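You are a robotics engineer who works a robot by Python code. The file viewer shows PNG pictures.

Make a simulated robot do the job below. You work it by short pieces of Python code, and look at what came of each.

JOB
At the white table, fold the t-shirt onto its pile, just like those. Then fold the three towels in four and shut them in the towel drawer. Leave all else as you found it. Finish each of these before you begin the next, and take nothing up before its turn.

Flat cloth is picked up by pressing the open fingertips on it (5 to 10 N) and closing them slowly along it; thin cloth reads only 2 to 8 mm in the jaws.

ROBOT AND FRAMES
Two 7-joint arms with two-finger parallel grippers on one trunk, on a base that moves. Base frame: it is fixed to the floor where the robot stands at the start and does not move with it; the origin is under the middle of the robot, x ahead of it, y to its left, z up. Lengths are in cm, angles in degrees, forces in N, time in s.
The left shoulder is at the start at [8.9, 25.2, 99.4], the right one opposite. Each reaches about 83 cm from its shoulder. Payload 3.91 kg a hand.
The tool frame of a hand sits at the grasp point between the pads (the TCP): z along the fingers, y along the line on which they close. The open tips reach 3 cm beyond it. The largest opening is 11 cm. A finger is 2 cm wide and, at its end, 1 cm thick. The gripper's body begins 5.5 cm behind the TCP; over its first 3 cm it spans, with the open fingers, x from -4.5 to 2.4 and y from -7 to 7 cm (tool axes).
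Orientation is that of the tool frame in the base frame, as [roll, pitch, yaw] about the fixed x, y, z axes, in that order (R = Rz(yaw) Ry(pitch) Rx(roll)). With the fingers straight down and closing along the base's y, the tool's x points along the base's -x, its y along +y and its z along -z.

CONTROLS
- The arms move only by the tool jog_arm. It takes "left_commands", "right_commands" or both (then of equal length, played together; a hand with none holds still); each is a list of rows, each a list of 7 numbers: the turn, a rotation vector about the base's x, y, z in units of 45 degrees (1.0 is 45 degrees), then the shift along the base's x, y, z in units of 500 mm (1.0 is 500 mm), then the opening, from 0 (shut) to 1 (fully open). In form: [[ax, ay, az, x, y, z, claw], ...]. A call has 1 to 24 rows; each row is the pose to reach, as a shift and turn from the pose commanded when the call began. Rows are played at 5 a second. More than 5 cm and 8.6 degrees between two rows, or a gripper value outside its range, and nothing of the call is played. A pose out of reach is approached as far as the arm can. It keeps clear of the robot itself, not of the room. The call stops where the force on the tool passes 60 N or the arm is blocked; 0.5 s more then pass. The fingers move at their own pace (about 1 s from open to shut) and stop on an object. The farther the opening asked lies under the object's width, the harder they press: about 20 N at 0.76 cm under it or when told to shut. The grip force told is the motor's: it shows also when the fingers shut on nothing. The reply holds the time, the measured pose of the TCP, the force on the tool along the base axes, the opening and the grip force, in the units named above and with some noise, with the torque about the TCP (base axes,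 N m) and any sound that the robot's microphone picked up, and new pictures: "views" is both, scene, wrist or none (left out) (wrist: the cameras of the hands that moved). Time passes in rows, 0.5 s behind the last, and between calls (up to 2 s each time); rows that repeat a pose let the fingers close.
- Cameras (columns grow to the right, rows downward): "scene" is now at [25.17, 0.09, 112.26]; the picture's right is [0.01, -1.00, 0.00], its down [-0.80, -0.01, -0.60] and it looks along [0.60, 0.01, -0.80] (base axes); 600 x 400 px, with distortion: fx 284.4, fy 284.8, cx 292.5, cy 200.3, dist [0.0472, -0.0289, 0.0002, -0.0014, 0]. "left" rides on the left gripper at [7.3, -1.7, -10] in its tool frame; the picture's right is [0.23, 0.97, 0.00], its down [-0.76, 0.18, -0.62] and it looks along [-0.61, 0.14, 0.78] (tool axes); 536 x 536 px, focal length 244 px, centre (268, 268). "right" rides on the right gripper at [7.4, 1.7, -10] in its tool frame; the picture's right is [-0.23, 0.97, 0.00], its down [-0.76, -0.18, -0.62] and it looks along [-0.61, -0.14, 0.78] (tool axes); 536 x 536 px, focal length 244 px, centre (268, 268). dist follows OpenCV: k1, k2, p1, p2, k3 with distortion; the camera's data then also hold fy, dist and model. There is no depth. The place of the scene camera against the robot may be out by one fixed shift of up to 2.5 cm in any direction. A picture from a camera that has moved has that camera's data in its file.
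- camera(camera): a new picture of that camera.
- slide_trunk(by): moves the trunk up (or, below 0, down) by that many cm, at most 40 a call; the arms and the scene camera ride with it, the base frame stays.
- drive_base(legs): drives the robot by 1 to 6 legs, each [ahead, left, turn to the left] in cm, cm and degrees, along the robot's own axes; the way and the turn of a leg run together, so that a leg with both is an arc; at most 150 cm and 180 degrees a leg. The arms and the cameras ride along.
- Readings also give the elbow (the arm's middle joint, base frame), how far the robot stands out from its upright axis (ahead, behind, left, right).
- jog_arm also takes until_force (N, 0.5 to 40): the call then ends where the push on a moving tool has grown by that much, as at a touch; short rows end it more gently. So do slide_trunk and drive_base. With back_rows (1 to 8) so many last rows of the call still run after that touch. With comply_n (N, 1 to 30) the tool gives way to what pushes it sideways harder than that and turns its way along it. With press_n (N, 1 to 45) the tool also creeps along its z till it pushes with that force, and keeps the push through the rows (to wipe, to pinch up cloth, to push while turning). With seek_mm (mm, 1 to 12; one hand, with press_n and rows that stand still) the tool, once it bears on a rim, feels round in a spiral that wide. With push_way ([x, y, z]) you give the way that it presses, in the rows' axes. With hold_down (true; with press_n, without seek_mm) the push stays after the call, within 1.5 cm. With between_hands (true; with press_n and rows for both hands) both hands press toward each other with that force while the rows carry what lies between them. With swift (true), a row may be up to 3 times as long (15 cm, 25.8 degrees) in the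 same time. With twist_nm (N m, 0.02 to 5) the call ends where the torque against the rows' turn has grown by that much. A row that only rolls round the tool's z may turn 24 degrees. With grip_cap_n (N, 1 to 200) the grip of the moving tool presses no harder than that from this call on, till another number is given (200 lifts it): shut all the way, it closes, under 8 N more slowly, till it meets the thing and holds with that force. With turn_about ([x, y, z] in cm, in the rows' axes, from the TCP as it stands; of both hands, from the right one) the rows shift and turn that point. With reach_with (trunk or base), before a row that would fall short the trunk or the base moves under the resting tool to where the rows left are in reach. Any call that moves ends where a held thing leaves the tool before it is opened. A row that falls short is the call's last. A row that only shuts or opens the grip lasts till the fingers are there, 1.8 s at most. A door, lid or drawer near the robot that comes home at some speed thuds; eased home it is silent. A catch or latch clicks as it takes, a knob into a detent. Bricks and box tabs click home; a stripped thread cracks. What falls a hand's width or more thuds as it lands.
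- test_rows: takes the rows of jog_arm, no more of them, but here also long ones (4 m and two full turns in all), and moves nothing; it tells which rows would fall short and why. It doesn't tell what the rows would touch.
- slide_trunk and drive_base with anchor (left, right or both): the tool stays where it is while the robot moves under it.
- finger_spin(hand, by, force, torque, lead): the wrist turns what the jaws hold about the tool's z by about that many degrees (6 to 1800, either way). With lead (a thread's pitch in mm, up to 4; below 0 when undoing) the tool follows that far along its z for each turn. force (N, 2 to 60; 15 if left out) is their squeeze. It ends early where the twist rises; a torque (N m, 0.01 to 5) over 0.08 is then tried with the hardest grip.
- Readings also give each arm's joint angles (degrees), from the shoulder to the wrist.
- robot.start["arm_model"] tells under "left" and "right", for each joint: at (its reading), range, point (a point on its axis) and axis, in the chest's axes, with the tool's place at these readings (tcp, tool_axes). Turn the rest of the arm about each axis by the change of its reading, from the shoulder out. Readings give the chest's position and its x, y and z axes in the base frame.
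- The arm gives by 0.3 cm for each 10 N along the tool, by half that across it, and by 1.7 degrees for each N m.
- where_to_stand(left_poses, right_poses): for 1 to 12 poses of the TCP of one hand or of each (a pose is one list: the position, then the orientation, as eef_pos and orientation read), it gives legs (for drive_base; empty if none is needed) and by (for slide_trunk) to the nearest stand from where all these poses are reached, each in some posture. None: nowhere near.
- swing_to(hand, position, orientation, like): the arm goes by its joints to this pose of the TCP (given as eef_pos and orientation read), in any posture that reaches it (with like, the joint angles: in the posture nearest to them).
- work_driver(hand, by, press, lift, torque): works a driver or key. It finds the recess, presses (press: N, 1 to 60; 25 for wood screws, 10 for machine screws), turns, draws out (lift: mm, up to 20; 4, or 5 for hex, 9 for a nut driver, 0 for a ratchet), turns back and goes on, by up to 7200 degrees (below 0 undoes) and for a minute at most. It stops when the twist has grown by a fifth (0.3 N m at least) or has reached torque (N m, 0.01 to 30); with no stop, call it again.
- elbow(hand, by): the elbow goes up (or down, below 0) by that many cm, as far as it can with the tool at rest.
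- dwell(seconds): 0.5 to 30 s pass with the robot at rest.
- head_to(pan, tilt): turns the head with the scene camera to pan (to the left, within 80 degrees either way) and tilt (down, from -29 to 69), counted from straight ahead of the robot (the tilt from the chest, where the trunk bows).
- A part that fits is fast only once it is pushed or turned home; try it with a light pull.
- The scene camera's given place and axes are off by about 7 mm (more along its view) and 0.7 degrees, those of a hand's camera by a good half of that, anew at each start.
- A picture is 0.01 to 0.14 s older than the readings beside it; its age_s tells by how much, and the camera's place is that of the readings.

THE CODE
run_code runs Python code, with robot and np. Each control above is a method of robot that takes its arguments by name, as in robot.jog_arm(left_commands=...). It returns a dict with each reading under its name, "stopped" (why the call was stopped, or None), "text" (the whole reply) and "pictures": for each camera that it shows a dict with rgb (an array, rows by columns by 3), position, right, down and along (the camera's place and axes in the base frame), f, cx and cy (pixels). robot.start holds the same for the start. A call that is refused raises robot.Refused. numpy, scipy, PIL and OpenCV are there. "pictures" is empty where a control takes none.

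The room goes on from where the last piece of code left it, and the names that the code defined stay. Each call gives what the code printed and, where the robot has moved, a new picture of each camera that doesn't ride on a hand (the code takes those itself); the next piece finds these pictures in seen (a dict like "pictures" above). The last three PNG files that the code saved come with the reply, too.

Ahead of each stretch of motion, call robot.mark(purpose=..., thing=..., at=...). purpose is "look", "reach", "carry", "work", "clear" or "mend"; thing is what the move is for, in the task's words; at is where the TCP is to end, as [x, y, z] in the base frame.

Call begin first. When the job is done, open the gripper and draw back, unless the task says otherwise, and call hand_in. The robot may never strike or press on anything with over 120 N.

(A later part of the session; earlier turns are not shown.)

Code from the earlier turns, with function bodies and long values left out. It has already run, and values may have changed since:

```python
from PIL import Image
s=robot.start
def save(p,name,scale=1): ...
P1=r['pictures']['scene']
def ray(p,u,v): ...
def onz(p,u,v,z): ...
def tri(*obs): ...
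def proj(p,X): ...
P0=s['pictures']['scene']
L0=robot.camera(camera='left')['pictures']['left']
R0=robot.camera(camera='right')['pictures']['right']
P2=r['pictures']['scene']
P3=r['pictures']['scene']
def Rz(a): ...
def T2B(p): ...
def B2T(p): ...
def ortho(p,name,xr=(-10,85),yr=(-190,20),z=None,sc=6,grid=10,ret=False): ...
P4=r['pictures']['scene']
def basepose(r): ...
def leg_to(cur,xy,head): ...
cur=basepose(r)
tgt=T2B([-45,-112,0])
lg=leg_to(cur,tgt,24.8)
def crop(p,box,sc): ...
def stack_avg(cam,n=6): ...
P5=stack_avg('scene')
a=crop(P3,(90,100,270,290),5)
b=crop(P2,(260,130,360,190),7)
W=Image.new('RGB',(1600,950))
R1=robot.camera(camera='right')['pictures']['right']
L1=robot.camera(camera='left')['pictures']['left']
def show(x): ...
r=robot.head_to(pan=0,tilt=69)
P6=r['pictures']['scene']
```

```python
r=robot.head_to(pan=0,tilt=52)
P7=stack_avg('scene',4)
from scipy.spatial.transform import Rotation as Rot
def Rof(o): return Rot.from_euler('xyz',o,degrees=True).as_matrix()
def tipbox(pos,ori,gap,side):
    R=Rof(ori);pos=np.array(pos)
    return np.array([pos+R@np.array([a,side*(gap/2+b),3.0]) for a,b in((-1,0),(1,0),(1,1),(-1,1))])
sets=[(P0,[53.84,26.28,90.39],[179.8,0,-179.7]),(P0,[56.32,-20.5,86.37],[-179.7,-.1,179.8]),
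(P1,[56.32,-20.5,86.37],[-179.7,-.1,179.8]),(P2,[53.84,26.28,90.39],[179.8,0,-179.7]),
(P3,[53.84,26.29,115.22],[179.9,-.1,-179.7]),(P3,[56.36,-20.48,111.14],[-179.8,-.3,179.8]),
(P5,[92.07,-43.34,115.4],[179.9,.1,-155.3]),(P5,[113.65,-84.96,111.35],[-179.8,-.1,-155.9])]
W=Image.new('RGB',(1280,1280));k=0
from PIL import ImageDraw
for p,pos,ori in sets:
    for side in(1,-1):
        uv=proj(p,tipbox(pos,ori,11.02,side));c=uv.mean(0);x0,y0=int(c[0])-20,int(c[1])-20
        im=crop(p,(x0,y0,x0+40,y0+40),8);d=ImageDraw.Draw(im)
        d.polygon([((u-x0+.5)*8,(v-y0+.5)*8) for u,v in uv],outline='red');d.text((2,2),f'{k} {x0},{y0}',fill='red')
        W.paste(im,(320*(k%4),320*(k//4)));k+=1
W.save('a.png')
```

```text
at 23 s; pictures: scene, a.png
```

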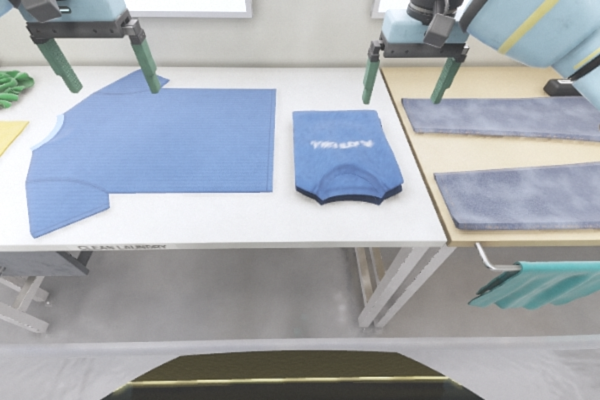

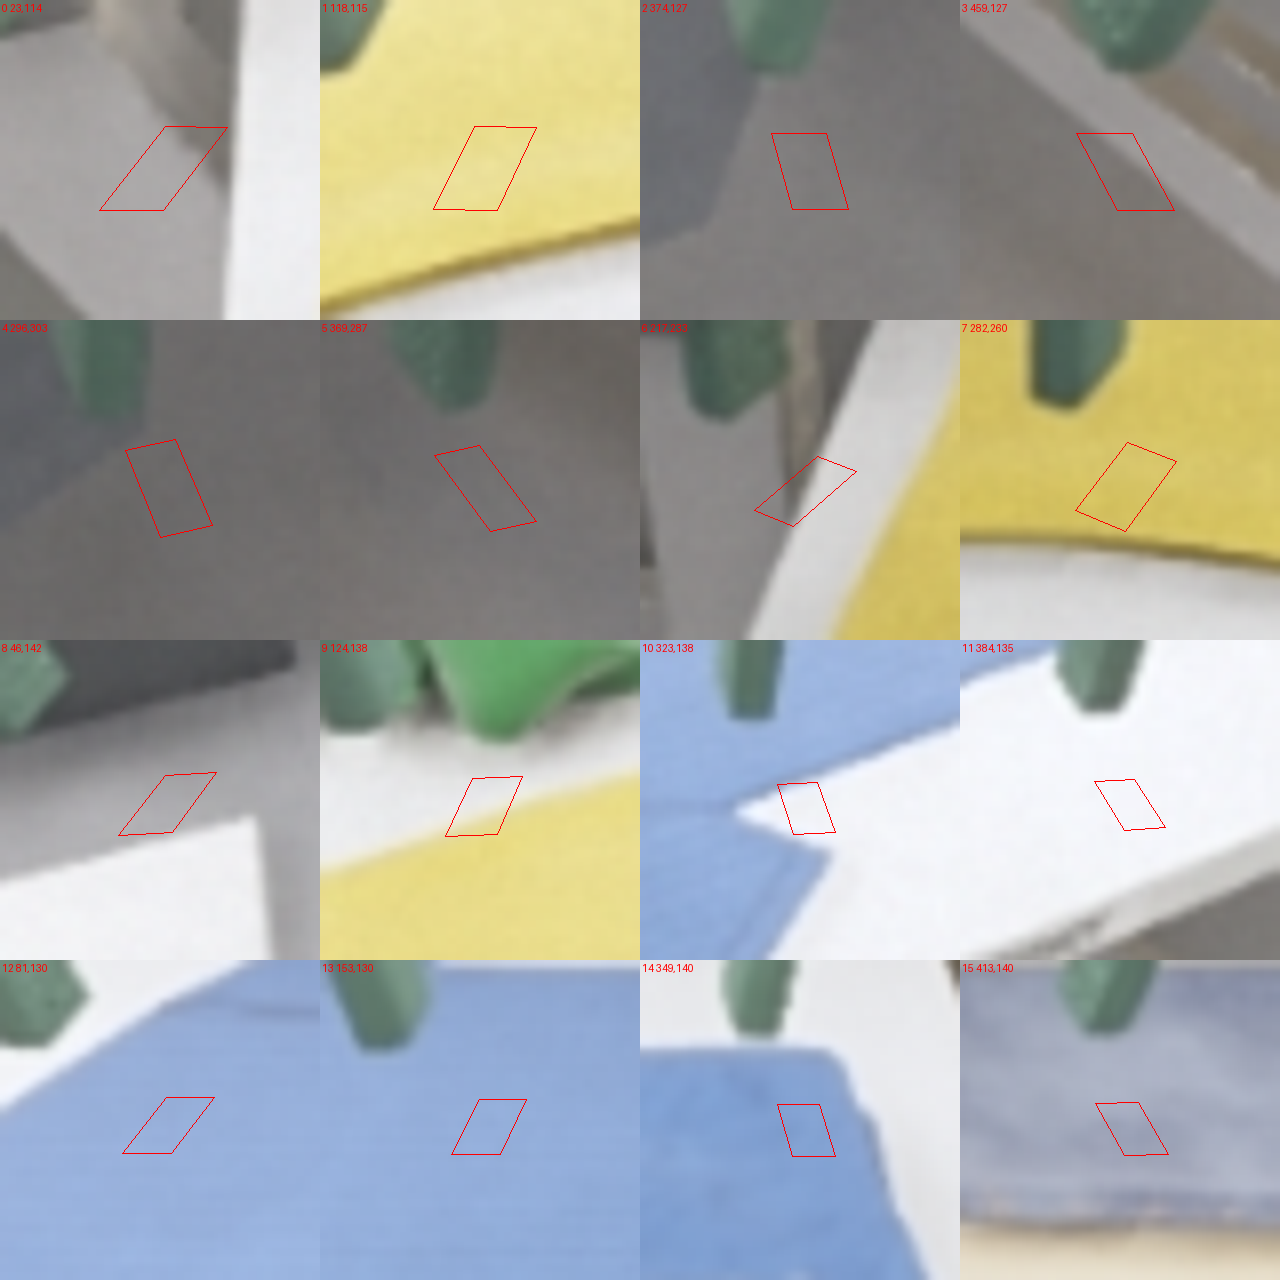

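```python
from scipy.optimize import least_squares
obs={1:(0,73),2:(135,76),3:(170,73),4:(110,105),5:(135,92),6:(70,97),7:(92,86),9:(37,95),10:(112,80),11:(142,73),12:(22,87),13:(64,91),14:(120,78),15:(145,76)}
P0['hd']=0;P1['hd']=0;P2['hd']=0;P3['hd']=0;P4['hd']=0;P5['hd']=24.3;P7['hd']=24.3
tipobs=[];k=0
for p,pos,ori in sets:
    for side in(1,-1):
        uv=proj(p,tipbox(pos,ori,11.02,side));c=uv.mean(0);x0,y0=int(c[0])-20,int(c[1])-20
        if k in obs: tipobs.append((p,pos,ori,side,11.02,np.array([x0+obs[k][0]/8-.5,y0+obs[k][1]/8-.5])))
        k+=1
def corr(p,x):
    q=dict(p);M=np.stack([p['right'],p['down'],p['along']],1)
    q['position']=np.array(p['position'])+Rz(np.radians(p.get('hd',0)))@x[:3]+M@x[3:6]
    M2=M@Rot.from_rotvec(np.radians(x[6:9])).as_matrix()
    q['right'],q['down'],q['along']=M2.T
    return q
L0['c']='L';L1['c']='L';R0['c']='R';R1['c']='R'
feats=[[(P0,65,171),(P3,138,270.5),(P2,237,288.5),(L0,322,176)],
[(P0,262,120),(P3,250.5,225),(P2,416.5,301),(L0,14,234)],
[(P0,50,189),(P3,130,283.5),(P2,221,299),(L0,347,138)],
[(P0,202,15),(P3,205,145.5),(P2,375,184.5),(P1,120,217),(P5,36,162)],
[(P5,272.5,231.5),(R1,965-536,120),(L1,127,137),(P3,420,126)],
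[(P5,28.5,280),(L1,463,131),(P3,328,193)],
[(P5,108.5,233.5),(L1,361,192),(P3,335,158),(P1,303,216.5)],
[(P5,451,284),(R1,660-536,78)],
[(P5,276.5,131),(P1,299,151)],
]
def cc(p,x):
    if p.get('c')=='L': return corr(p,np.r_[0,0,0,x[9:15]])
    if p.get('c')=='R': return corr(p,np.r_[0,0,0,x[15:21]])
    return corr(p,x[:9])
def res(x):
    out=[]
    for p,pos,ori,side,gap,uv in tipobs:
        X=np.array(pos)+Rof(ori)@np.array([x[21],side*(gap/2+.5),3.0])
        out+=list((proj(cc(p,x),X)[0]-uv)/1.5)
    for i,f in enumerate(feats):
        X=np.r_[x[23+2*i:25+2*i],x[22]]
        for p,u,v in f: out+=list((proj(cc(p,x),X)[0]-[u-.3,v-.3])/1.2)
    out+=list(x[:3]/1.5)+list(x[3:6]/.5)+list(x[6:9]/.5)+list(x[9:12]/.35)+list(x[12:15]/.4)+list(x[15:18]/.35)+list(x[18:21]/.4)+[(x[21]-.9)/.15]
    return np.array(out)
x0=np.zeros(23+2*len(feats));x0[21]=1;x0[22]=82
for i,f in enumerate(feats): x0[23+2*i:25+2*i]=onz(*f[0],82)[:2]
sol=least_squares(res,x0,loss='soft_l1');CAL=sol.x
np.set_printoptions(precision=2,suppress=True,linewidth=160)
print(CAL[:23]);print(res(CAL))
for i in range(len(feats)): print(B2T(np.r_[CAL[23+2*i:25+2*i],CAL[22]]))
```

```text
[-0.44 -0.47 -1.88  0.18  0.22  0.37 -0.15  0.78  0.38 -0.17 -0.42  0.06  0.06 -0.16  0.21  0.4   0.02 -0.5   0.14  0.22  0.51  0.86 80.41]
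[-0.3  -0.53  0.24  0.37 -0.84  0.39  0.92 -0.31  0.03  0.14  0.99 -0.54  0.36 -0.77 -0.23 -0.59  0.73  1.2  -0.23  1.24 -0.38 -0.1  -0.81 -0.43  0.48  1.35
  0.03  1.13  0.55  0.3  -0.19 -0.2  -0.18 -0.17  0.14  0.   -0.42 -0.02  0.67 -1.02  0.18  0.33  0.19 -0.17 -0.77 -0.52  0.34 -0.96 -0.31  0.16 -0.27 -0.22
 -0.26  0.47 -0.49 -0.98  0.06  0.41  0.18  0.07  0.35  0.4  -0.15  0.1   0.55  0.3  -0.34 -0.03  0.88 -0.32  0.36  0.95  0.3   0.65  0.32  0.    0.14  0.57
 -0.31 -0.2  -0.32  0.27 -0.56 -0.14 -0.02 -0.82 -0.09 -0.25  0.07  0.35 -0.21 -0.42 -0.29 -0.31 -1.25  0.36  0.45  0.73 -0.3   1.56  0.77 -0.49 -1.19  0.17
  0.16 -0.39  0.52  1.14  0.06 -1.42  0.34  0.55  1.27 -0.24]
[ 2.08 -2.88 80.41]
[  1.58 -31.04  80.41]
[-0.3  -0.95 80.41]
[ 43.7  -32.25  80.41]
[  13.59 -109.08   80.41]
[  0.86 -55.82  80.41]
[ 13.69 -67.61  80.41]
[  -1.64 -149.48   80.41]
[  61.95 -109.37   80.41]
at 23 s; pictures: none, as the robot has not moved
```

```python
a=np.r_[CAL[23+4:25+4],0];b=np.r_[CAL[23+14:25+14],0]
O=a.copy();TH=np.arctan2((b-a)[1],(b-a)[0])+np.pi/2;ZT=80.4
print(O,np.degrees(TH),np.linalg.norm(b-a))
ST={'r':r}
def cam(name='scene',n=3):
    p=stack_avg(name,n)
    if name=='scene': p['hd']=ST['r']['robot x, y, heading'][2]
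    else: p['c']=name[0].upper()
    return cc(p,CAL)
C7=cc(P7,CAL);C5=cc(P5,CAL);CR1=cc(R1,CAL);CL1=cc(L1,CAL)
print('collarL',show(tri((C5,270+368/7,130+772/7),(CR1,879-536,109))))
print('collarR',show(tri((C5,270+787/7,130+760/7),(CR1,779-536,133))))
print('farR',show(tri((C5,270+722/7,130+150/7),(CR1,797-536,307))))
print('nearR',show(tri((C5,270+935/7,130+640/7),(CR1,748-536,171))))
print('nearL',show(tri((C5,270+182/7,130+660/7),(CR1,930-536,129))))
ortho(C7,'o.png',xr=(-10,85),yr=(-155,-25),sc=10,grid=5)
def Rtool(yaw=0,tilt=0,roll=0):
    # table-frame tool rotation: fingers down; tilt>0 points fingers along heading 'yaw'; closing axis is left of heading
    R0=np.diag([-1.,1,-1])
    return Rz(np.radians(yaw))@Rot.from_euler('y',-tilt,degrees=True).as_matrix()@Rot.from_euler('x',roll,degrees=True).as_matrix()@R0
def poseB(p,R):
    return [float(v) for v in np.r_[T2B(p),Rot.from_matrix(Rz(TH)@R).as_euler('xyz',degrees=True)]]
for tilt in (0,20,35,50):
    try:
        w=robot.where_to_stand(left_poses=[poseB([62,-50,83.5],Rtool(0,tilt))],right_poses=[poseB([61,-102,83.5],Rtool(0,tilt))])
        print(tilt,w['text'])
    except Exception as e: print(e)
print(B2T(np.r_[basepose(r)[:2],0]))
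```

```text
[48.53 30.71  0.  ] 24.281427116256026 148.53005897926712
collarL (array([  10.2, -120.7,   82.5]), array([0.07, 0.07]))
collarR (array([   9.5, -134.6,   84.2]), array([0.08, 0.08]))
farR (array([  44.3, -140.5,   84. ]), array([0.62, 0.62]))
nearR (array([  12.6, -139.9,   86.7]), array([0.06, 0.06]))
nearL (array([  14. , -114.3,   84. ]), array([0.16, 0.16]))
0 legs: None
by: None
20 legs: [[37.5, 30.0, 0.0]]
by: -20.0
35 legs: [[37.5, 30.0, 0.0]]
by: -20.0
50 legs: [[37.5, 22.5, 0.0]]
by: -20.0
[ -44.76 -111.74    0.  ]
at 23 s; pictures: scene, o.png
```

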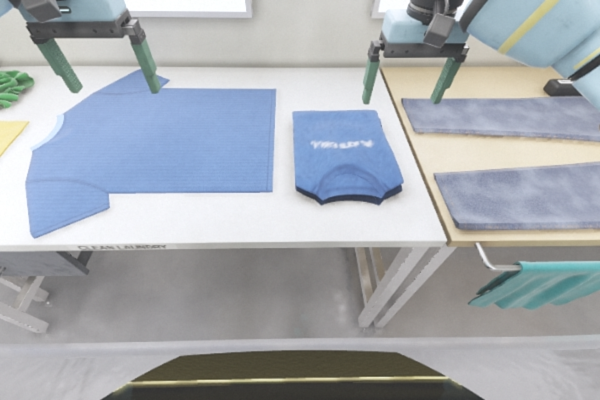

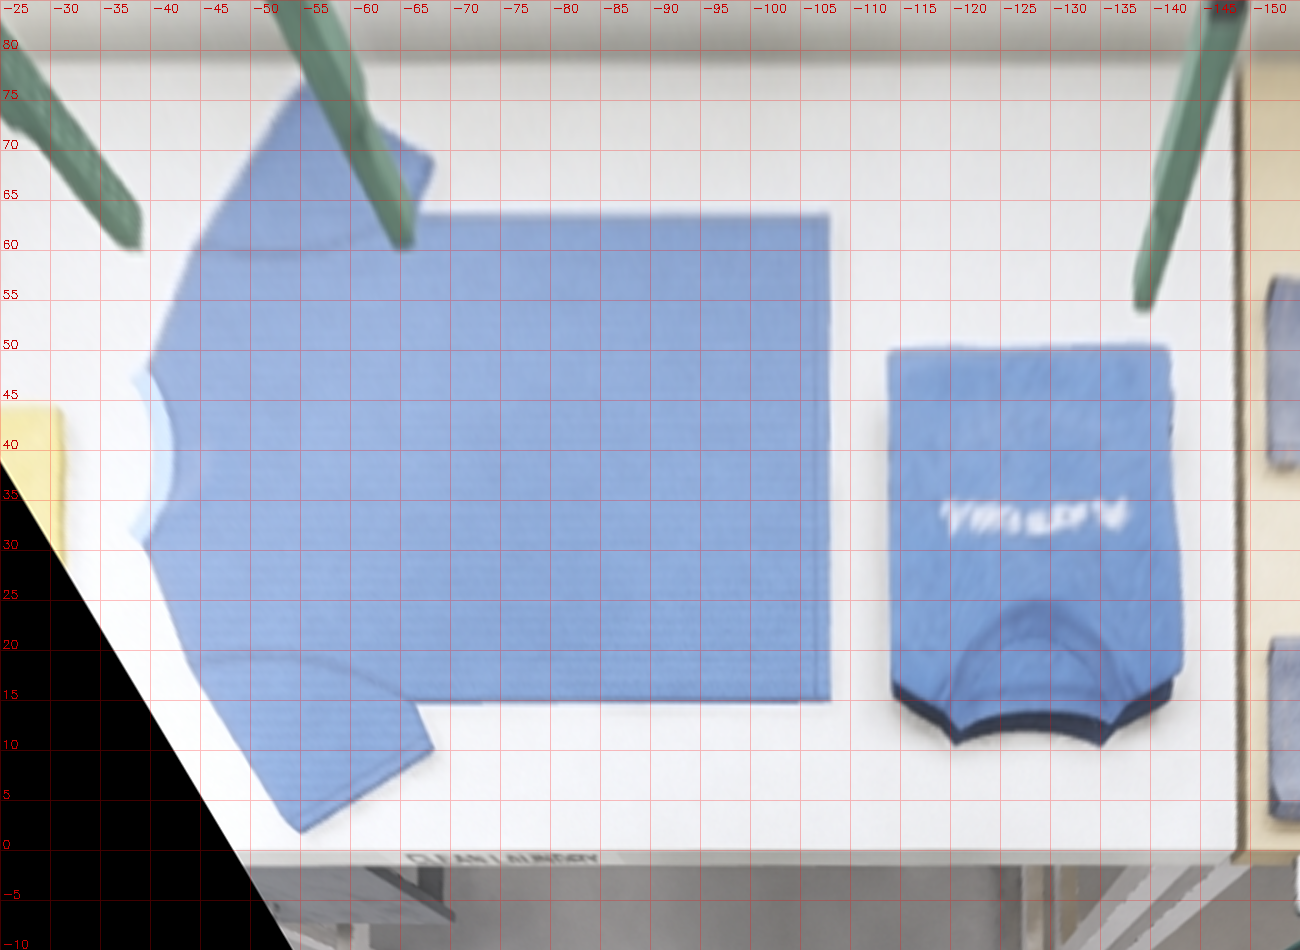

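```python
AM=s['arm_model']
def fk(h,q,full=False):
    m=AM[h];R=np.eye(3);t=np.zeros(3);pts=[];axs=[]
    for i in range(7):
        a=np.array(m['axis'][i]);a=a/np.linalg.norm(a);p=np.array(m['point'][i])
        pts.append(R@p+t);axs.append(R@a)
        Ri=Rot.from_rotvec(a*np.radians(q[i]-m['at'][i])).as_matrix()
        t=t+R@(p-Ri@p);R=R@Ri
    P=R@np.array(m['tcp'])+t;RR=R@np.array(m['tool_axes']).T
    return (P,RR,np.array(pts),np.array(axs)) if full else (P,RR)
def chest(r): return np.array(r['chest position']),np.array(r['chest axes']).T
for h in('left','right'):
    P,R=fk(h,r[h+'_joint angles']);c,M=chest(r);print(c+M@P,r[h+'_eef_pos'],Rot.from_matrix(M@R).as_euler('xyz',degrees=True),r[h+'_orientation'])
def ik(h,P,R,q0,c,M,it=60,marg=3):
    Pc=M.T@(np.array(P)-c);Rc=M.T@R;q=np.array(q0,float);lo,hi=np.array(AM[h]['range']).T
    for k in range(it):
        p,Rr,pts,ax=fk(h,q,True)
        e=np.r_[Pc-p,20*Rot.from_matrix(Rc@Rr.T).as_rotvec()]
        if np.linalg.norm(e)<.03:break
        J=np.vstack([np.cross(ax,p-pts).T,20*ax.T])
        for rep in range(3):
            dq=J.T@np.linalg.solve(J@J.T+4*np.eye(6),e)
            b=((q>=hi-marg-1e-6)&(dq>0))|((q<=lo+marg+1e-6)&(dq<0))
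            if not b.any():break
            J[:,b]=0
        dq=np.degrees(dq);dq*=min(1,15/max(1e-9,abs(dq).max()))
        q=np.clip(q+dq,lo+marg,hi-marg)
    return q,np.linalg.norm(e)
def chest_model(z):
    x=np.interp(z,[100.6,125.3],[7.39,-.49]);b=np.radians(np.interp(z,[100.6,125.3],[36,10]))
    return np.array([x,0,z]),Rot.from_euler('y',b).as_matrix()
for z in(100.6,110):
  c,M=chest_model(z)
  for tilt in(0,20,35,50,65):
    out=[];q=AM['left']['at']
    for x in np.arange(50,100,1.):
        q,e=ik('left',[x,26,83],Rtool(0,tilt),q,c,M)
        if e>.2:break
    xm=x-1;q=AM['left']['at']
    for x in np.arange(50,0,-1.):
        q,e=ik('left',[x,26,83],Rtool(0,tilt),q,c,M)
        if e>.2:break
    print(z,tilt,x+1,xm)
ortho(C7,'o.png',xr=(0,55),yr=(-150,-105),z=84,sc=14,grid=5)
```

```text
[ 92.1  -43.41 115.41] [92.1, -43.37, 115.39] [ 179.88    0.1  -155.43] [179.9, 0.1, -155.3]
[113.64 -84.98 111.26] [113.69, -84.99, 111.33] [-179.83   -0.24 -155.85] [-179.8, -0.1, -155.9]
100.6 0 36.0 73.0
100.6 20 43.0 80.0
100.6 35 47.0 84.0
100.6 50 51.0 49.0
100.6 65 51.0 49.0
110 0 33.0 70.0
110 20 39.0 76.0
110 35 42.0 80.0
110 50 44.0 83.0
110 65 44.0 85.0
at 23 s; pictures: o.png
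```

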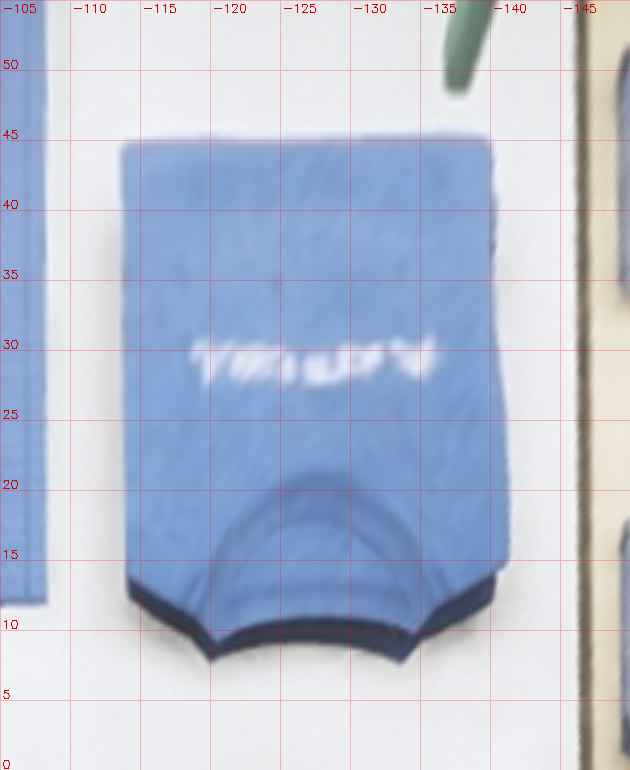

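```python
robot.mark(purpose="reach",thing="t-shirt",at=[113.7,-85,93])
r=robot.slide_trunk(by=-19);ST['r']=r
print(r['text'])
def cur_pose(h,r=None):
    r=r or ST['r']; return np.array(r[h+'_eef_pos'],float),Rof(r[h+'_orientation'])
def row_for(P0_,R0_,P,R,claw):
    return [float(v) for v in np.r_[np.degrees(Rot.from_matrix(R@R0_.T).as_rotvec())/45,(np.array(P)-P0_)/50,claw]]
bp=basepose(r);Rb=Rz(np.radians(bp[2]))
def R2B(p): return np.r_[bp[:2],0]+Rb@np.array(p,float)
p0,R0_=cur_pose('left')
rows=[row_for(p0,R0_,R2B([x,5,79]),Rb@Rtool(0,-60),0) for x in np.arange(40,-8,-2.)]
t=robot.test_rows(left_commands=rows);print(t['text'])
```

```text
time_s: 25.7
left_eef_pos: [92.09, -43.36, 96.5]
left_orientation: [179.9, 0.0, -155.4]
left_force: [0.0, -0.2, 0.3]
left_wrist_torque: [0.02, 0.0, 0.0]
left_finger_gap: 11.02
left_grip_force: 0.1
left_joint angles: [114.4, 43.1, -59.5, 96.5, 86.0, -115.2, 51.1]
left_elbow: [65.79, -33.6, 102.7]
right_eef_pos: [113.67, -85.01, 92.48]
right_orientation: [-179.9, -0.2, -155.9]
right_force: [0.1, -0.1, -0.2]
right_wrist_torque: [0.02, 0.01, -0.01]
right_finger_gap: 11.02
right_grip_force: 0.1
right_joint angles: [108.1, 32.3, -56.5, 91.0, 76.8, -115.3, 52.4]
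right_elbow: [104.28, -111.61, 99.11]
trunk travel left (down, up): [-31.3, 20.2]
robot x, y, heading: [53.67, -89.55, 24.3]
stands out: [62.0, 31.0, 54.0, 49.0]
chest position: [59.56, -87.0, 106.11]
chest axes: [[0.7645, 0.3461, -0.5439], [-0.4124, 0.911, 0.0], [0.4954, 0.2243, 0.8392]]
head pan, tilt: [0.0, 51.9]
left hand would fall short: row 18, 19, 20, 21, 22, 23, 24 (row 18: the arm would meet the robot's body; short by 1.2 cm and 0.0 degrees; no clear posture reaches the last pose from here; it does with the base -7.1 cm ahead and 7.1 to the left and the trunk moved by 15.0; with reach_with the robot looks for a place from which the rows are in reach)
at 26 s; pictures: scene
```

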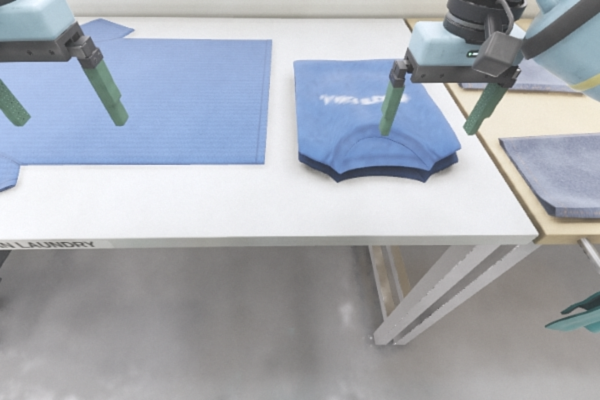

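```python
for z,y in((92,3),(86,3),(82,0),(82,12),(78,0),(78,12),(72,3),(66,3),(60,3)):
    rows=[row_for(p0,R0_,R2B([x,y,z]),Rb@Rtool(0,-65),0) for x in np.arange(36,-10,-2.)]
    t=robot.test_rows(left_commands=rows)['text']
    import re
    m=re.search(r'\(row (\d+): ([^;]*); short by ([\d.]+)',t)
    print(z,y,(36-2*(int(m.group(1))-1)+float(m.group(3)),m.group(2)) if m else t)
```

```text
92 3 (14.0, "the arm would meet the robot's body")
86 3 (10.2, "the arm would meet the robot's body")
82 0 (7.6, "the arm would meet the robot's body")
82 12 (7.5, "the arm would meet the robot's body")
78 0 (5.1, "the arm would meet the robot's body")
78 12 (5.0, "the arm would meet the robot's body")
72 3 (1.1, "the arm would meet the robot's body")
66 3 (0.10000000000000009, "the arm would meet the robot's body")
60 3 (6.6, "the arm would meet the robot's body")
at 26 s; pictures: scene
```

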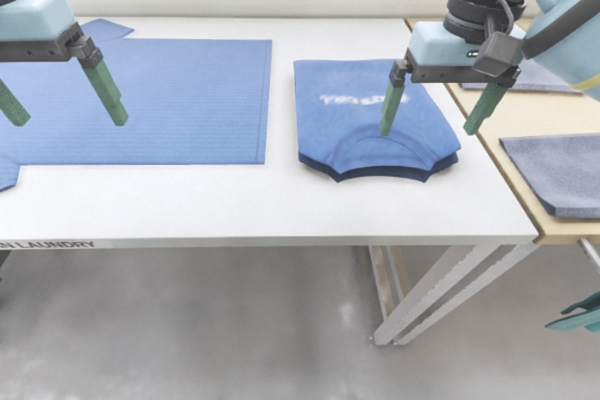

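```python
from scipy.spatial.transform import Slerp
from scipy.interpolate import PchipInterpolator, CubicSpline
RT=Rz(TH)
CLAW={'left':1.0,'right':1.0}
def tp(h):
    p,R=cur_pose(h); return B2T(p),RT.T@R
def stand(): 
    b=basepose(ST['r']); return np.r_[B2T(np.r_[b[:2],0])[:2],b[2]-np.degrees(TH)]
def status(r=None):
    r=r or ST['r']
    for h in('left','right'):
        p,R=tp(h)
        print(h[0],'p',p,'zdir',R[:,2],'ydir',R[:,1],'F',RT.T@np.array(r[h+'_force']),'gap',r[h+'_finger_gap'],'gf',r[h+'_grip_force'],'q',r[h+'_joint angles'])
    print('t',r['time_s'],'stand',stand(),'chestz',r['chest position'][2],'stopped',r['stopped'],{k:v for k,v in r.items() if 'sound' in k or 'short' in k or 'note' in k})
def upd(r):
    d=dict(ST['r']);d.update(r);ST['r']=d
    known=('time_s','left_','right_','trunk travel','robot x','stands out','chest ','head pan')
    ex=[l for l in r['text'].split('\n') if not l.startswith(known)]
    if ex: print('>>',ex)
    return r
def mark(purpose,thing,at): robot.mark(purpose=purpose,thing=thing,at=[float(v) for v in T2B(at)])
def go_stand(x,y,hd=0,**kw):
    lg=leg_to(basepose(ST['r']),T2B([x,y,0]),np.degrees(TH)+hd)
    return upd(robot.drive_base(legs=[lg],**kw))
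def path(keys,N=400):
    # keys: dict hand-> list of (pos,R,claw), same length; smooth dense path from the present pose
    out={}
    for h,ks in keys.items():
        p,R=tp(h); ks=[(p,R,CLAW[h])]+list(ks); out[h]=ks
    n=len(next(iter(out.values())))
    seg=np.zeros(n-1)
    for h,ks in out.items():
        for i in range(n-1):
            seg[i]=max(seg[i],np.linalg.norm(np.array(ks[i+1][0])-ks[i][0]),np.degrees(Rot.from_matrix(ks[i+1][1]@ks[i][1].T).magnitude())*.55,.2)
    t=np.r_[0,np.cumsum(seg)];u=np.linspace(0,t[-1],N);D={}
    for h,ks in out.items():
        P=PchipInterpolator(t,np.array([k[0] for k in ks],float))(u)
        Rr=Slerp(t,Rot.from_matrix([k[1] for k in ks]))(u)
        D[h]=(P,Rr,np.interp(u,t,[k[2] for k in ks]))
    return D
def sample(D,step=4.0,ease=True):
    N=len(next(iter(D.values()))[0]);c=np.zeros(N-1)
    for h,(P,Rr,cl) in D.items():
        c=np.maximum(c,np.linalg.norm(np.diff(P,axis=0),axis=1)/step)
        c=np.maximum(c,np.degrees((Rr[1:]*Rr[:-1].inv()).magnitude())/min(7.8,step*2.2))
    S=np.r_[0,np.cumsum(c+1e-9)];L=S[-1]
    if ease and L>2.2:
        n=int(np.ceil(L+1.0));w=np.ones(n);w[0]=.6;w[-1]=.4
    else: n=max(1,int(np.ceil(L)));w=np.ones(n)
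    tt=np.cumsum(w)/w.sum()*L
    idx=np.clip(np.round(np.interp(tt,S,np.arange(N))).astype(int),0,N-1)
    return {h:[(P[i],Rr[int(i)].as_matrix(),float(cl[i])) for i in idx] for h,(P,Rr,cl) in D.items()}
def mkrows(seq):
    kw={}
    for h,ks in seq.items():
        p0,R0=cur_pose(h)
        kw[h+'_commands']=[row_for(p0,R0,T2B(p),RT@R,float(np.clip(c,0,1))) for p,R,c in ks]
    return kw
def play(seq,views='none',**kw):
    n=len(next(iter(seq.values())));k=int(np.ceil(n/24));m=int(np.ceil(n/k))
    for i in range(0,n,m):
        sub={h:ks[i:i+m] for h,ks in seq.items()}
        r=upd(robot.jog_arm(**mkrows(sub),views=views,**kw))
        for h in sub: CLAW[h]=sub[h][-1][2]
        if r['stopped']: print('STOPPED',r['stopped']);break
    return r
def test(seq):
    n=len(next(iter(seq.values())));idx=np.unique(np.round(np.linspace(0,n-1,min(n,24))).astype(int))
    t=robot.test_rows(**mkrows({h:[ks[i] for i in idx] for h,ks in seq.items()}))['text'];print(n,'rows;',t);return t
def plan(step=4.0,**keys): return sample(path(keys),step)
def move(step=4.0,check=True,kw={},**keys):
    seq=plan(step,**keys)
    if check:
        t=test(seq)
        if 'short' in t and 'no row' not in t.lower(): print('NOT RUN');return None
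    return play(seq,**kw)
mark('reach','t-shirt',[16,-104,90])
go_stand(-33,-80.5);status()
seq=plan(left=[([5.3,-56.4,91],Rtool(0,0),.42)],right=[([16.3,-104.6,91],Rtool(0,0),.42)])
test(seq)
C=cam();ortho(C,'o.png',xr=(-10,85),yr=(-130,-25),sc=10,grid=5)
```

```text
l p [ 21.21 -54.08  96.36] zdir [-0.  0. -1.] ydir [-0.01  1.    0.  ] F [-0.08 -0.18  0.  ] gap 11.02 gf 0.1 q [114.3, 43.1, -59.6, 96.5, 86.0, -115.1, 51.1]
r p [  23.76 -100.91   92.37] zdir [-0.01 -0.   -1.  ] ydir [ 0.  1. -0.] F [0.04 0.09 0.  ] gap 11.02 gf 0.1 q [108.0, 32.3, -56.5, 91.0, 76.7, -115.2, 52.3]
t 28.9 stand [-32.69 -80.32   0.12] chestz 106.13 stopped None {}
6 rows; every row is in reach
at 29 s; pictures: scene, o.png
```

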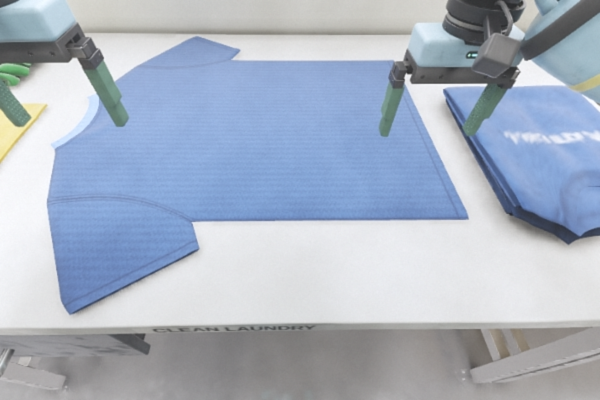

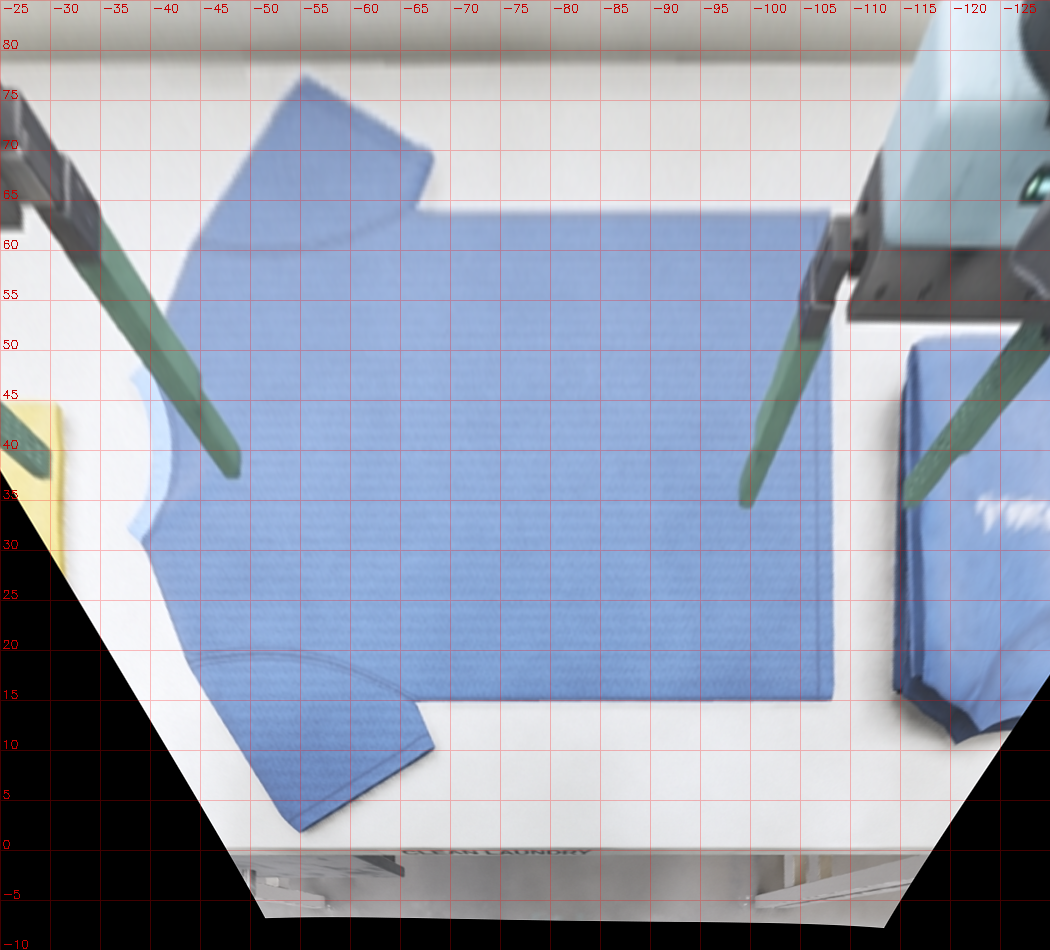

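```python
mark('reach','t-shirt',[5.3,-56.4,86.5])
move(left=[([5.3,-56.4,86.5],Rtool(0,0),.42)],right=[([16.4,-104.8,86.5],Rtool(0,0),.42)])
status()
CL=cam('left',1);CR=cam('right',1)
def drawtips(p,h,zt=None):
    im=Image.fromarray(p['rgb']).copy();d=ImageDraw.Draw(im)
    pos,R=cur_pose(h);g=ST['r'][h+'_finger_gap']
    for side in(1,-1):
        B=np.array([pos+R@np.array([a,side*(g/2+b),3.0]) for a,b in((-1,0),(1,0),(1,1),(-1,1))])
        d.polygon([tuple(x) for x in proj(p,B)],outline='yellow')
        if zt: 
            B[:,2]=zt;d.polygon([tuple(x) for x in proj(p,B)],outline='red')
    return np.array(im)
def wrist(zt=None,name='w.png',hands=('left','right'),sc=1.4):
    ims=[]
    for h in hands:
        p=cam(h,1);ST[h]=p;ims.append(drawtips(p,h,zt)[:400])
    im=Image.fromarray(np.hstack(ims));im.resize((int(im.width*sc),int(im.height*sc)),Image.BICUBIC).save(name)
wrist(ZT+.1)
```

```text
6 rows; every row is in reach
>> ["left joints allow a turn about the tool's z of: [240.0, -90.0]", "right joints allow a turn about the tool's z of: [110.0, -230.0]"]
l p [  5.27 -56.47  86.56] zdir [ 0.01  0.   -1.  ] ydir [0. 1. 0.] F [ 0.19 -0.31  0.1 ] gap 4.64 gf 0.0 q [109.5, 59.7, -73.7, 135.4, 88.1, -98.1, 74.4]
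r p [  16.37 -104.87   86.46] zdir [ 0.  0. -1.] ydir [0. 1. 0.] F [0.  0.  0.1] gap 4.64 gf 0.0 q [107.2, 49.9, -69.3, 111.6, 83.7, -101.3, 59.3]
t 30.6 stand [-32.7  -80.34   0.12] chestz 106.09 stopped None {}
at 31 s; pictures: scene, w.png
```

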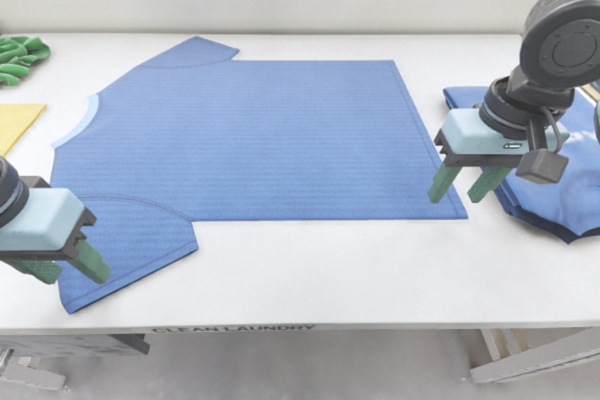

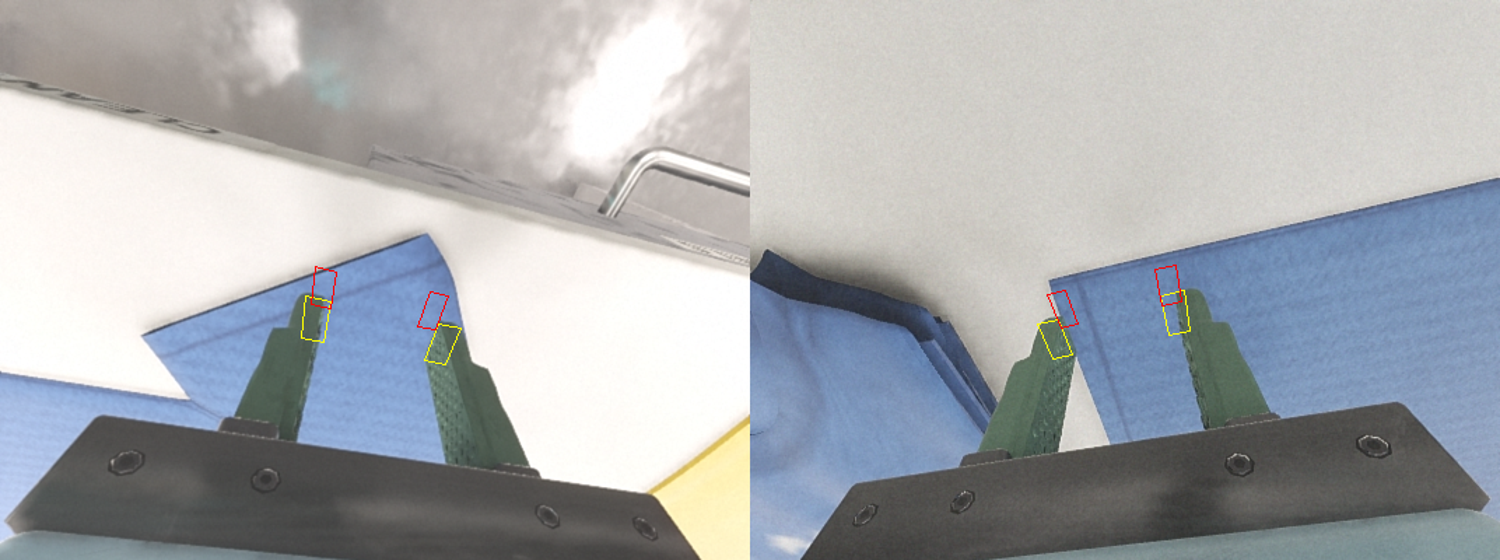

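```python
mark('reach','t-shirt',[5.3,-56.4,83.5])
pl,pr=np.array([5.3,-56.4,84.2]),np.array([16.3,-104.6,84.2])
play({'left':[(pl,Rtool(),.42)],'right':[(pr,Rtool(),.42)]})
status()
def pinch(shift,press=7,n=8,pre=2,way=None,end=0.0):
    # shift: hand -> table-frame vector by which the TCP moves while the fingers close
    seq={}
    for h,sv in shift.items():
        p,R=tp(h);c0=CLAW[h]
        seq[h]=[(p,R,c0)]*pre+[(p+np.array(sv,float)*f,R,c0*(1-f)+end*f) for f in np.arange(1,n+1)/n]+[(p+np.array(sv,float),R,end)]
    kw={'press_n':press}
    if way is not None: kw['push_way']=[float(v) for v in RT@np.array(way,float)]
    return play(seq,**kw)
mark('work','t-shirt',[5.3,-58.4,83.5])
r=pinch({'left':[0,-2.0,0],'right':[0,2.0,0]},pre=4)
status();wrist()
```

```text
>> ["left joints allow a turn about the tool's z of: [240.0, -100.0]", "right joints allow a turn about the tool's z of: [110.0, -230.0]"]
l p [  5.27 -56.37  84.17] zdir [-0.01 -0.01 -1.  ] ydir [-0.    1.   -0.01] F [-0.08 -0.18  0.5 ] gap 4.64 gf 0.0 q [106.3, 60.2, -75.2, 134.9, 84.7, -95.8, 73.5]
r p [  16.34 -104.56   84.24] zdir [ 0.   -0.01 -1.  ] ydir [ 0.    1.   -0.01] F [ 0.09 -0.04  0.1 ] gap 4.64 gf 0.0 q [105.0, 49.4, -70.4, 111.5, 81.0, -99.7, 59.4]
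t 31.3 stand [-32.7  -80.34   0.12] chestz 106.09 stopped None {}
>> ["left joints allow a turn about the tool's z of: [250.0, -90.0]", "right joints allow a turn about the tool's z of: [110.0, -230.0]"]
l p [  5.31 -58.28  83.31] zdir [ 0. -0. -1.] ydir [-0.  1. -0.] F [0.1  1.93 7.5 ] gap 0.54 gf 2.5 q [105.3, 56.4, -76.0, 134.6, 82.5, -96.0, 76.5]
r p [  16.35 -102.72   82.91] zdir [ 0.   -0.01 -1.  ] ydir [-0.    1.   -0.01] F [-0.07 -1.61  6.3 ] gap 0.65 gf 4.4 q [103.8, 46.7, -71.2, 111.0, 79.0, -98.9, 61.2]
t 34.3 stand [-32.7  -80.34   0.12] chestz 106.08 stopped None {}
at 34 s; pictures: scene, w.png
```

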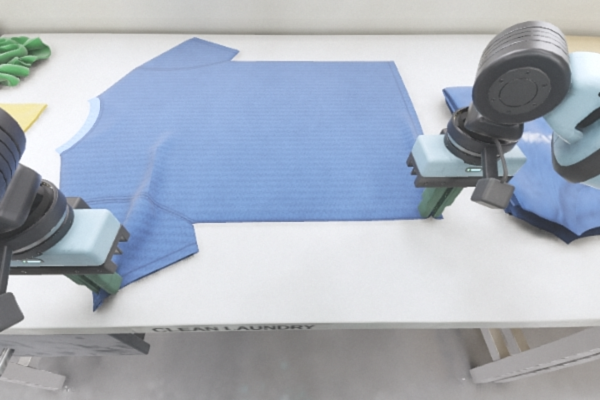

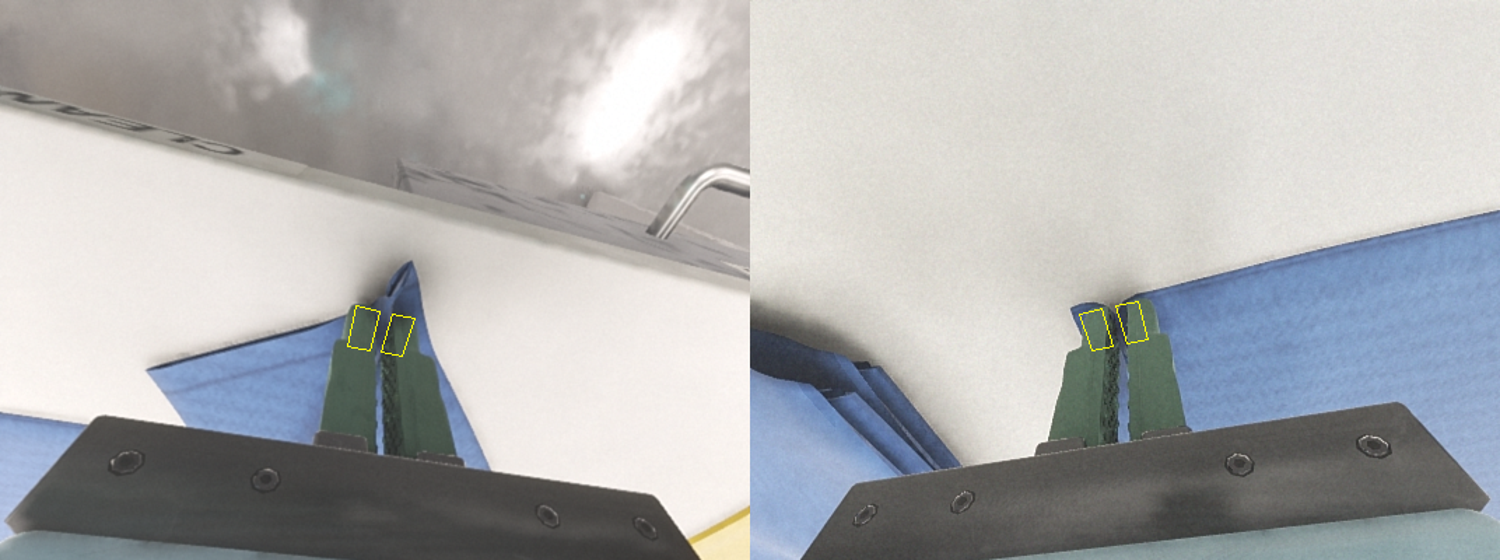

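```python
ZC=83.1
def arc(p0,xf,angs,k=.85,zend=0,axis=0):
    r_=xf-p0[axis];out=[]
    for a in angs:
        p=np.array(p0,float);p[axis]=xf-r_*np.cos(np.radians(a));p[2]=ZC+abs(r_)*k*np.sin(np.radians(a))+zend*a/180
        out.append(p)
    return out
GL,GR=tp('left')[0],tp('right')[0]
XF=25.6
angs=[20,40,60,80,95]
mark('work','t-shirt',[27,-58.3,100])
move(step=3,left=[(p,Rtool(0,-a/180*25),0) for p,a in zip(arc(GL,XF,angs,.8),angs)],right=[(p,Rtool(0,-a/180*25),0) for p,a in zip(arc(GR,XF,angs,.85),angs)])
status();wrist()
```

```text
12 rows; every row is in reach
>> ["left joints allow a turn about the tool's z of: [210.0, -140.0]", "right joints allow a turn about the tool's z of: [130.0, -210.0]"]
l p [ 27.37 -58.39  99.02] zdir [-0.24 -0.   -0.97] ydir [-0.  1.  0.] F [ 0.5  -0.11  0.3 ] gap 0.54 gf 2.5 q [137.3, 26.3, -94.2, 61.5, 108.8, -109.2, 37.6]
r p [  26.38 -102.61   90.64] zdir [-0.23  0.   -0.97] ydir [0. 1. 0.] F [0.08 0.18 0.1 ] gap 0.61 gf 3.7 q [124.1, 30.8, -84.8, 70.9, 98.1, -105.7, 42.0]
t 37.0 stand [-32.7  -80.34   0.12] chestz 106.24 stopped None {}
at 38 s; pictures: scene, w.png
```

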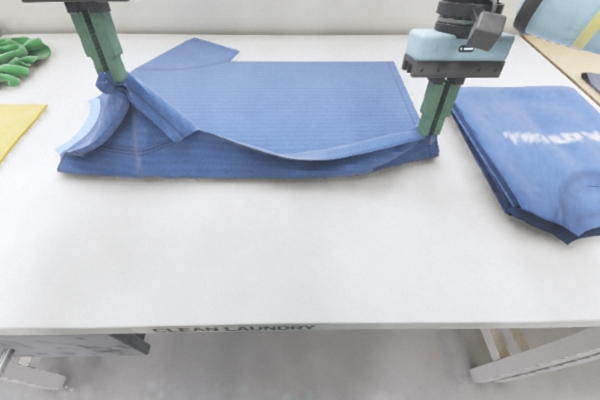

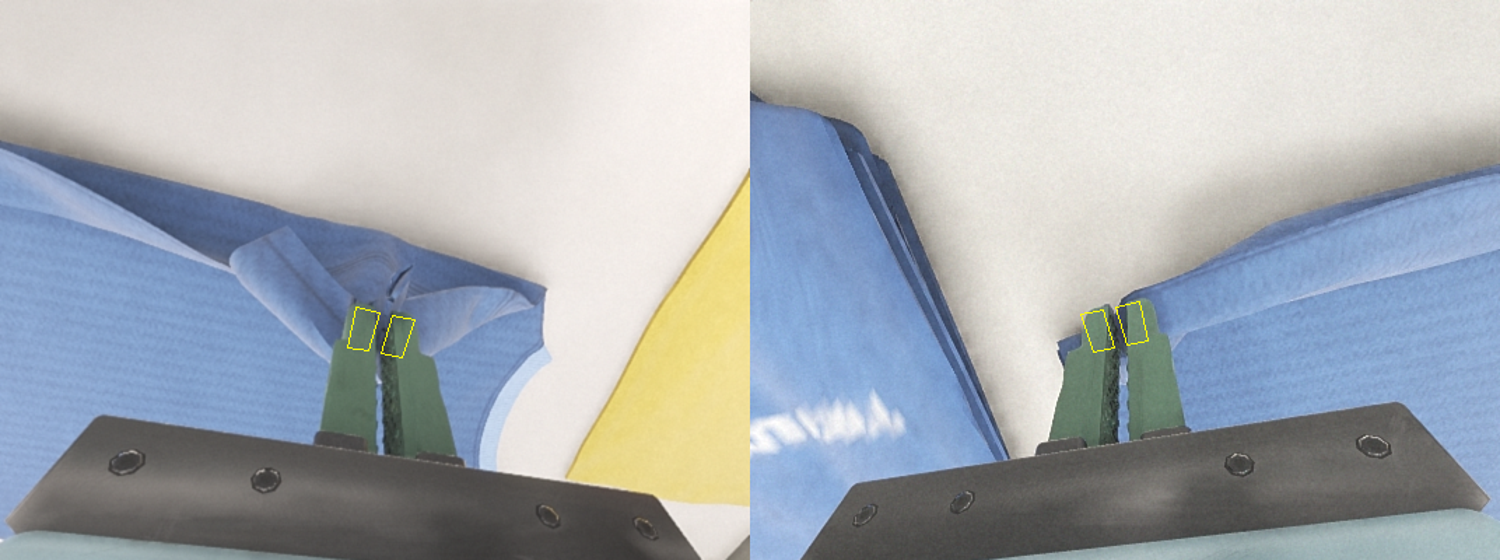

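```python
mark('work','t-shirt',[46,-57.5,85])
go_stand(-14.5,-80.5,anchor='both');status()
angs=[115,135,155]
kl=[(p+[0,a/180*.8,0],Rtool(0,-a/180*30),0) for p,a in zip(arc(GL,XF,angs,.8,1.5),angs)]+[(np.array([45.6,-57.4,86.0]),Rtool(0,-30),0)]
kr=[(p+[0,-a/180*.8,0],Rtool(0,-a/180*30),0) for p,a in zip(arc(GR,XF,angs,.85,1.5),angs)]+[(np.array([35.2,-103.6,85.0]),Rtool(0,-30),0)]
move(step=3,left=kl,right=kr)
status();wrist()
C=cam();ortho(C,'o.png',xr=(10,85),yr=(-130,-25),sc=10,grid=5,z=80.3)
```

```text
l p [ 27.51 -58.22  99.02] zdir [-0.24  0.   -0.97] ydir [-0.01  1.    0.  ] F [ 0.1  -0.26 -0.1 ] gap 0.54 gf 2.0 q [141.4, 49.3, -90.6, 113.0, 118.9, -103.2, 67.1]
r p [  26.72 -102.36   90.62] zdir [-0.24  0.   -0.97] ydir [-0.    1.    0.01] F [0.26 0.1  0.  ] gap 0.61 gf 3.2 q [122.7, 50.9, -82.4, 119.0, 106.5, -101.1, 70.3]
t 42.4 stand [-14.08 -80.37   0.52] chestz 106.18 stopped None {}
10 rows; every row is in reach
>> ["left joints allow a turn about the tool's z of: [200.0, -150.0]", "right joints allow a turn about the tool's z of: [130.0, -220.0]"]
l p [ 45.55 -57.36  85.99] zdir [-0.5   0.   -0.87] ydir [-0.  1.  0.] F [ 0.31 -0.03  0.1 ] gap 0.54 gf 2.4 q [126.1, 18.4, -106.0, 44.1, 115.4, -109.4, 25.5]
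r p [  35.18 -103.56   84.99] zdir [-0.5   0.   -0.87] ydir [0. 1. 0.] F [0.35 0.28 0.6 ] gap 0.61 gf 3.3 q [121.9, 38.4, -94.7, 85.6, 112.0, -104.7, 49.4]
t 45.3 stand [-14.09 -80.36   0.52] chestz 106.21 stopped None {}
at 45 s; pictures: scene, w.png, o.png
```

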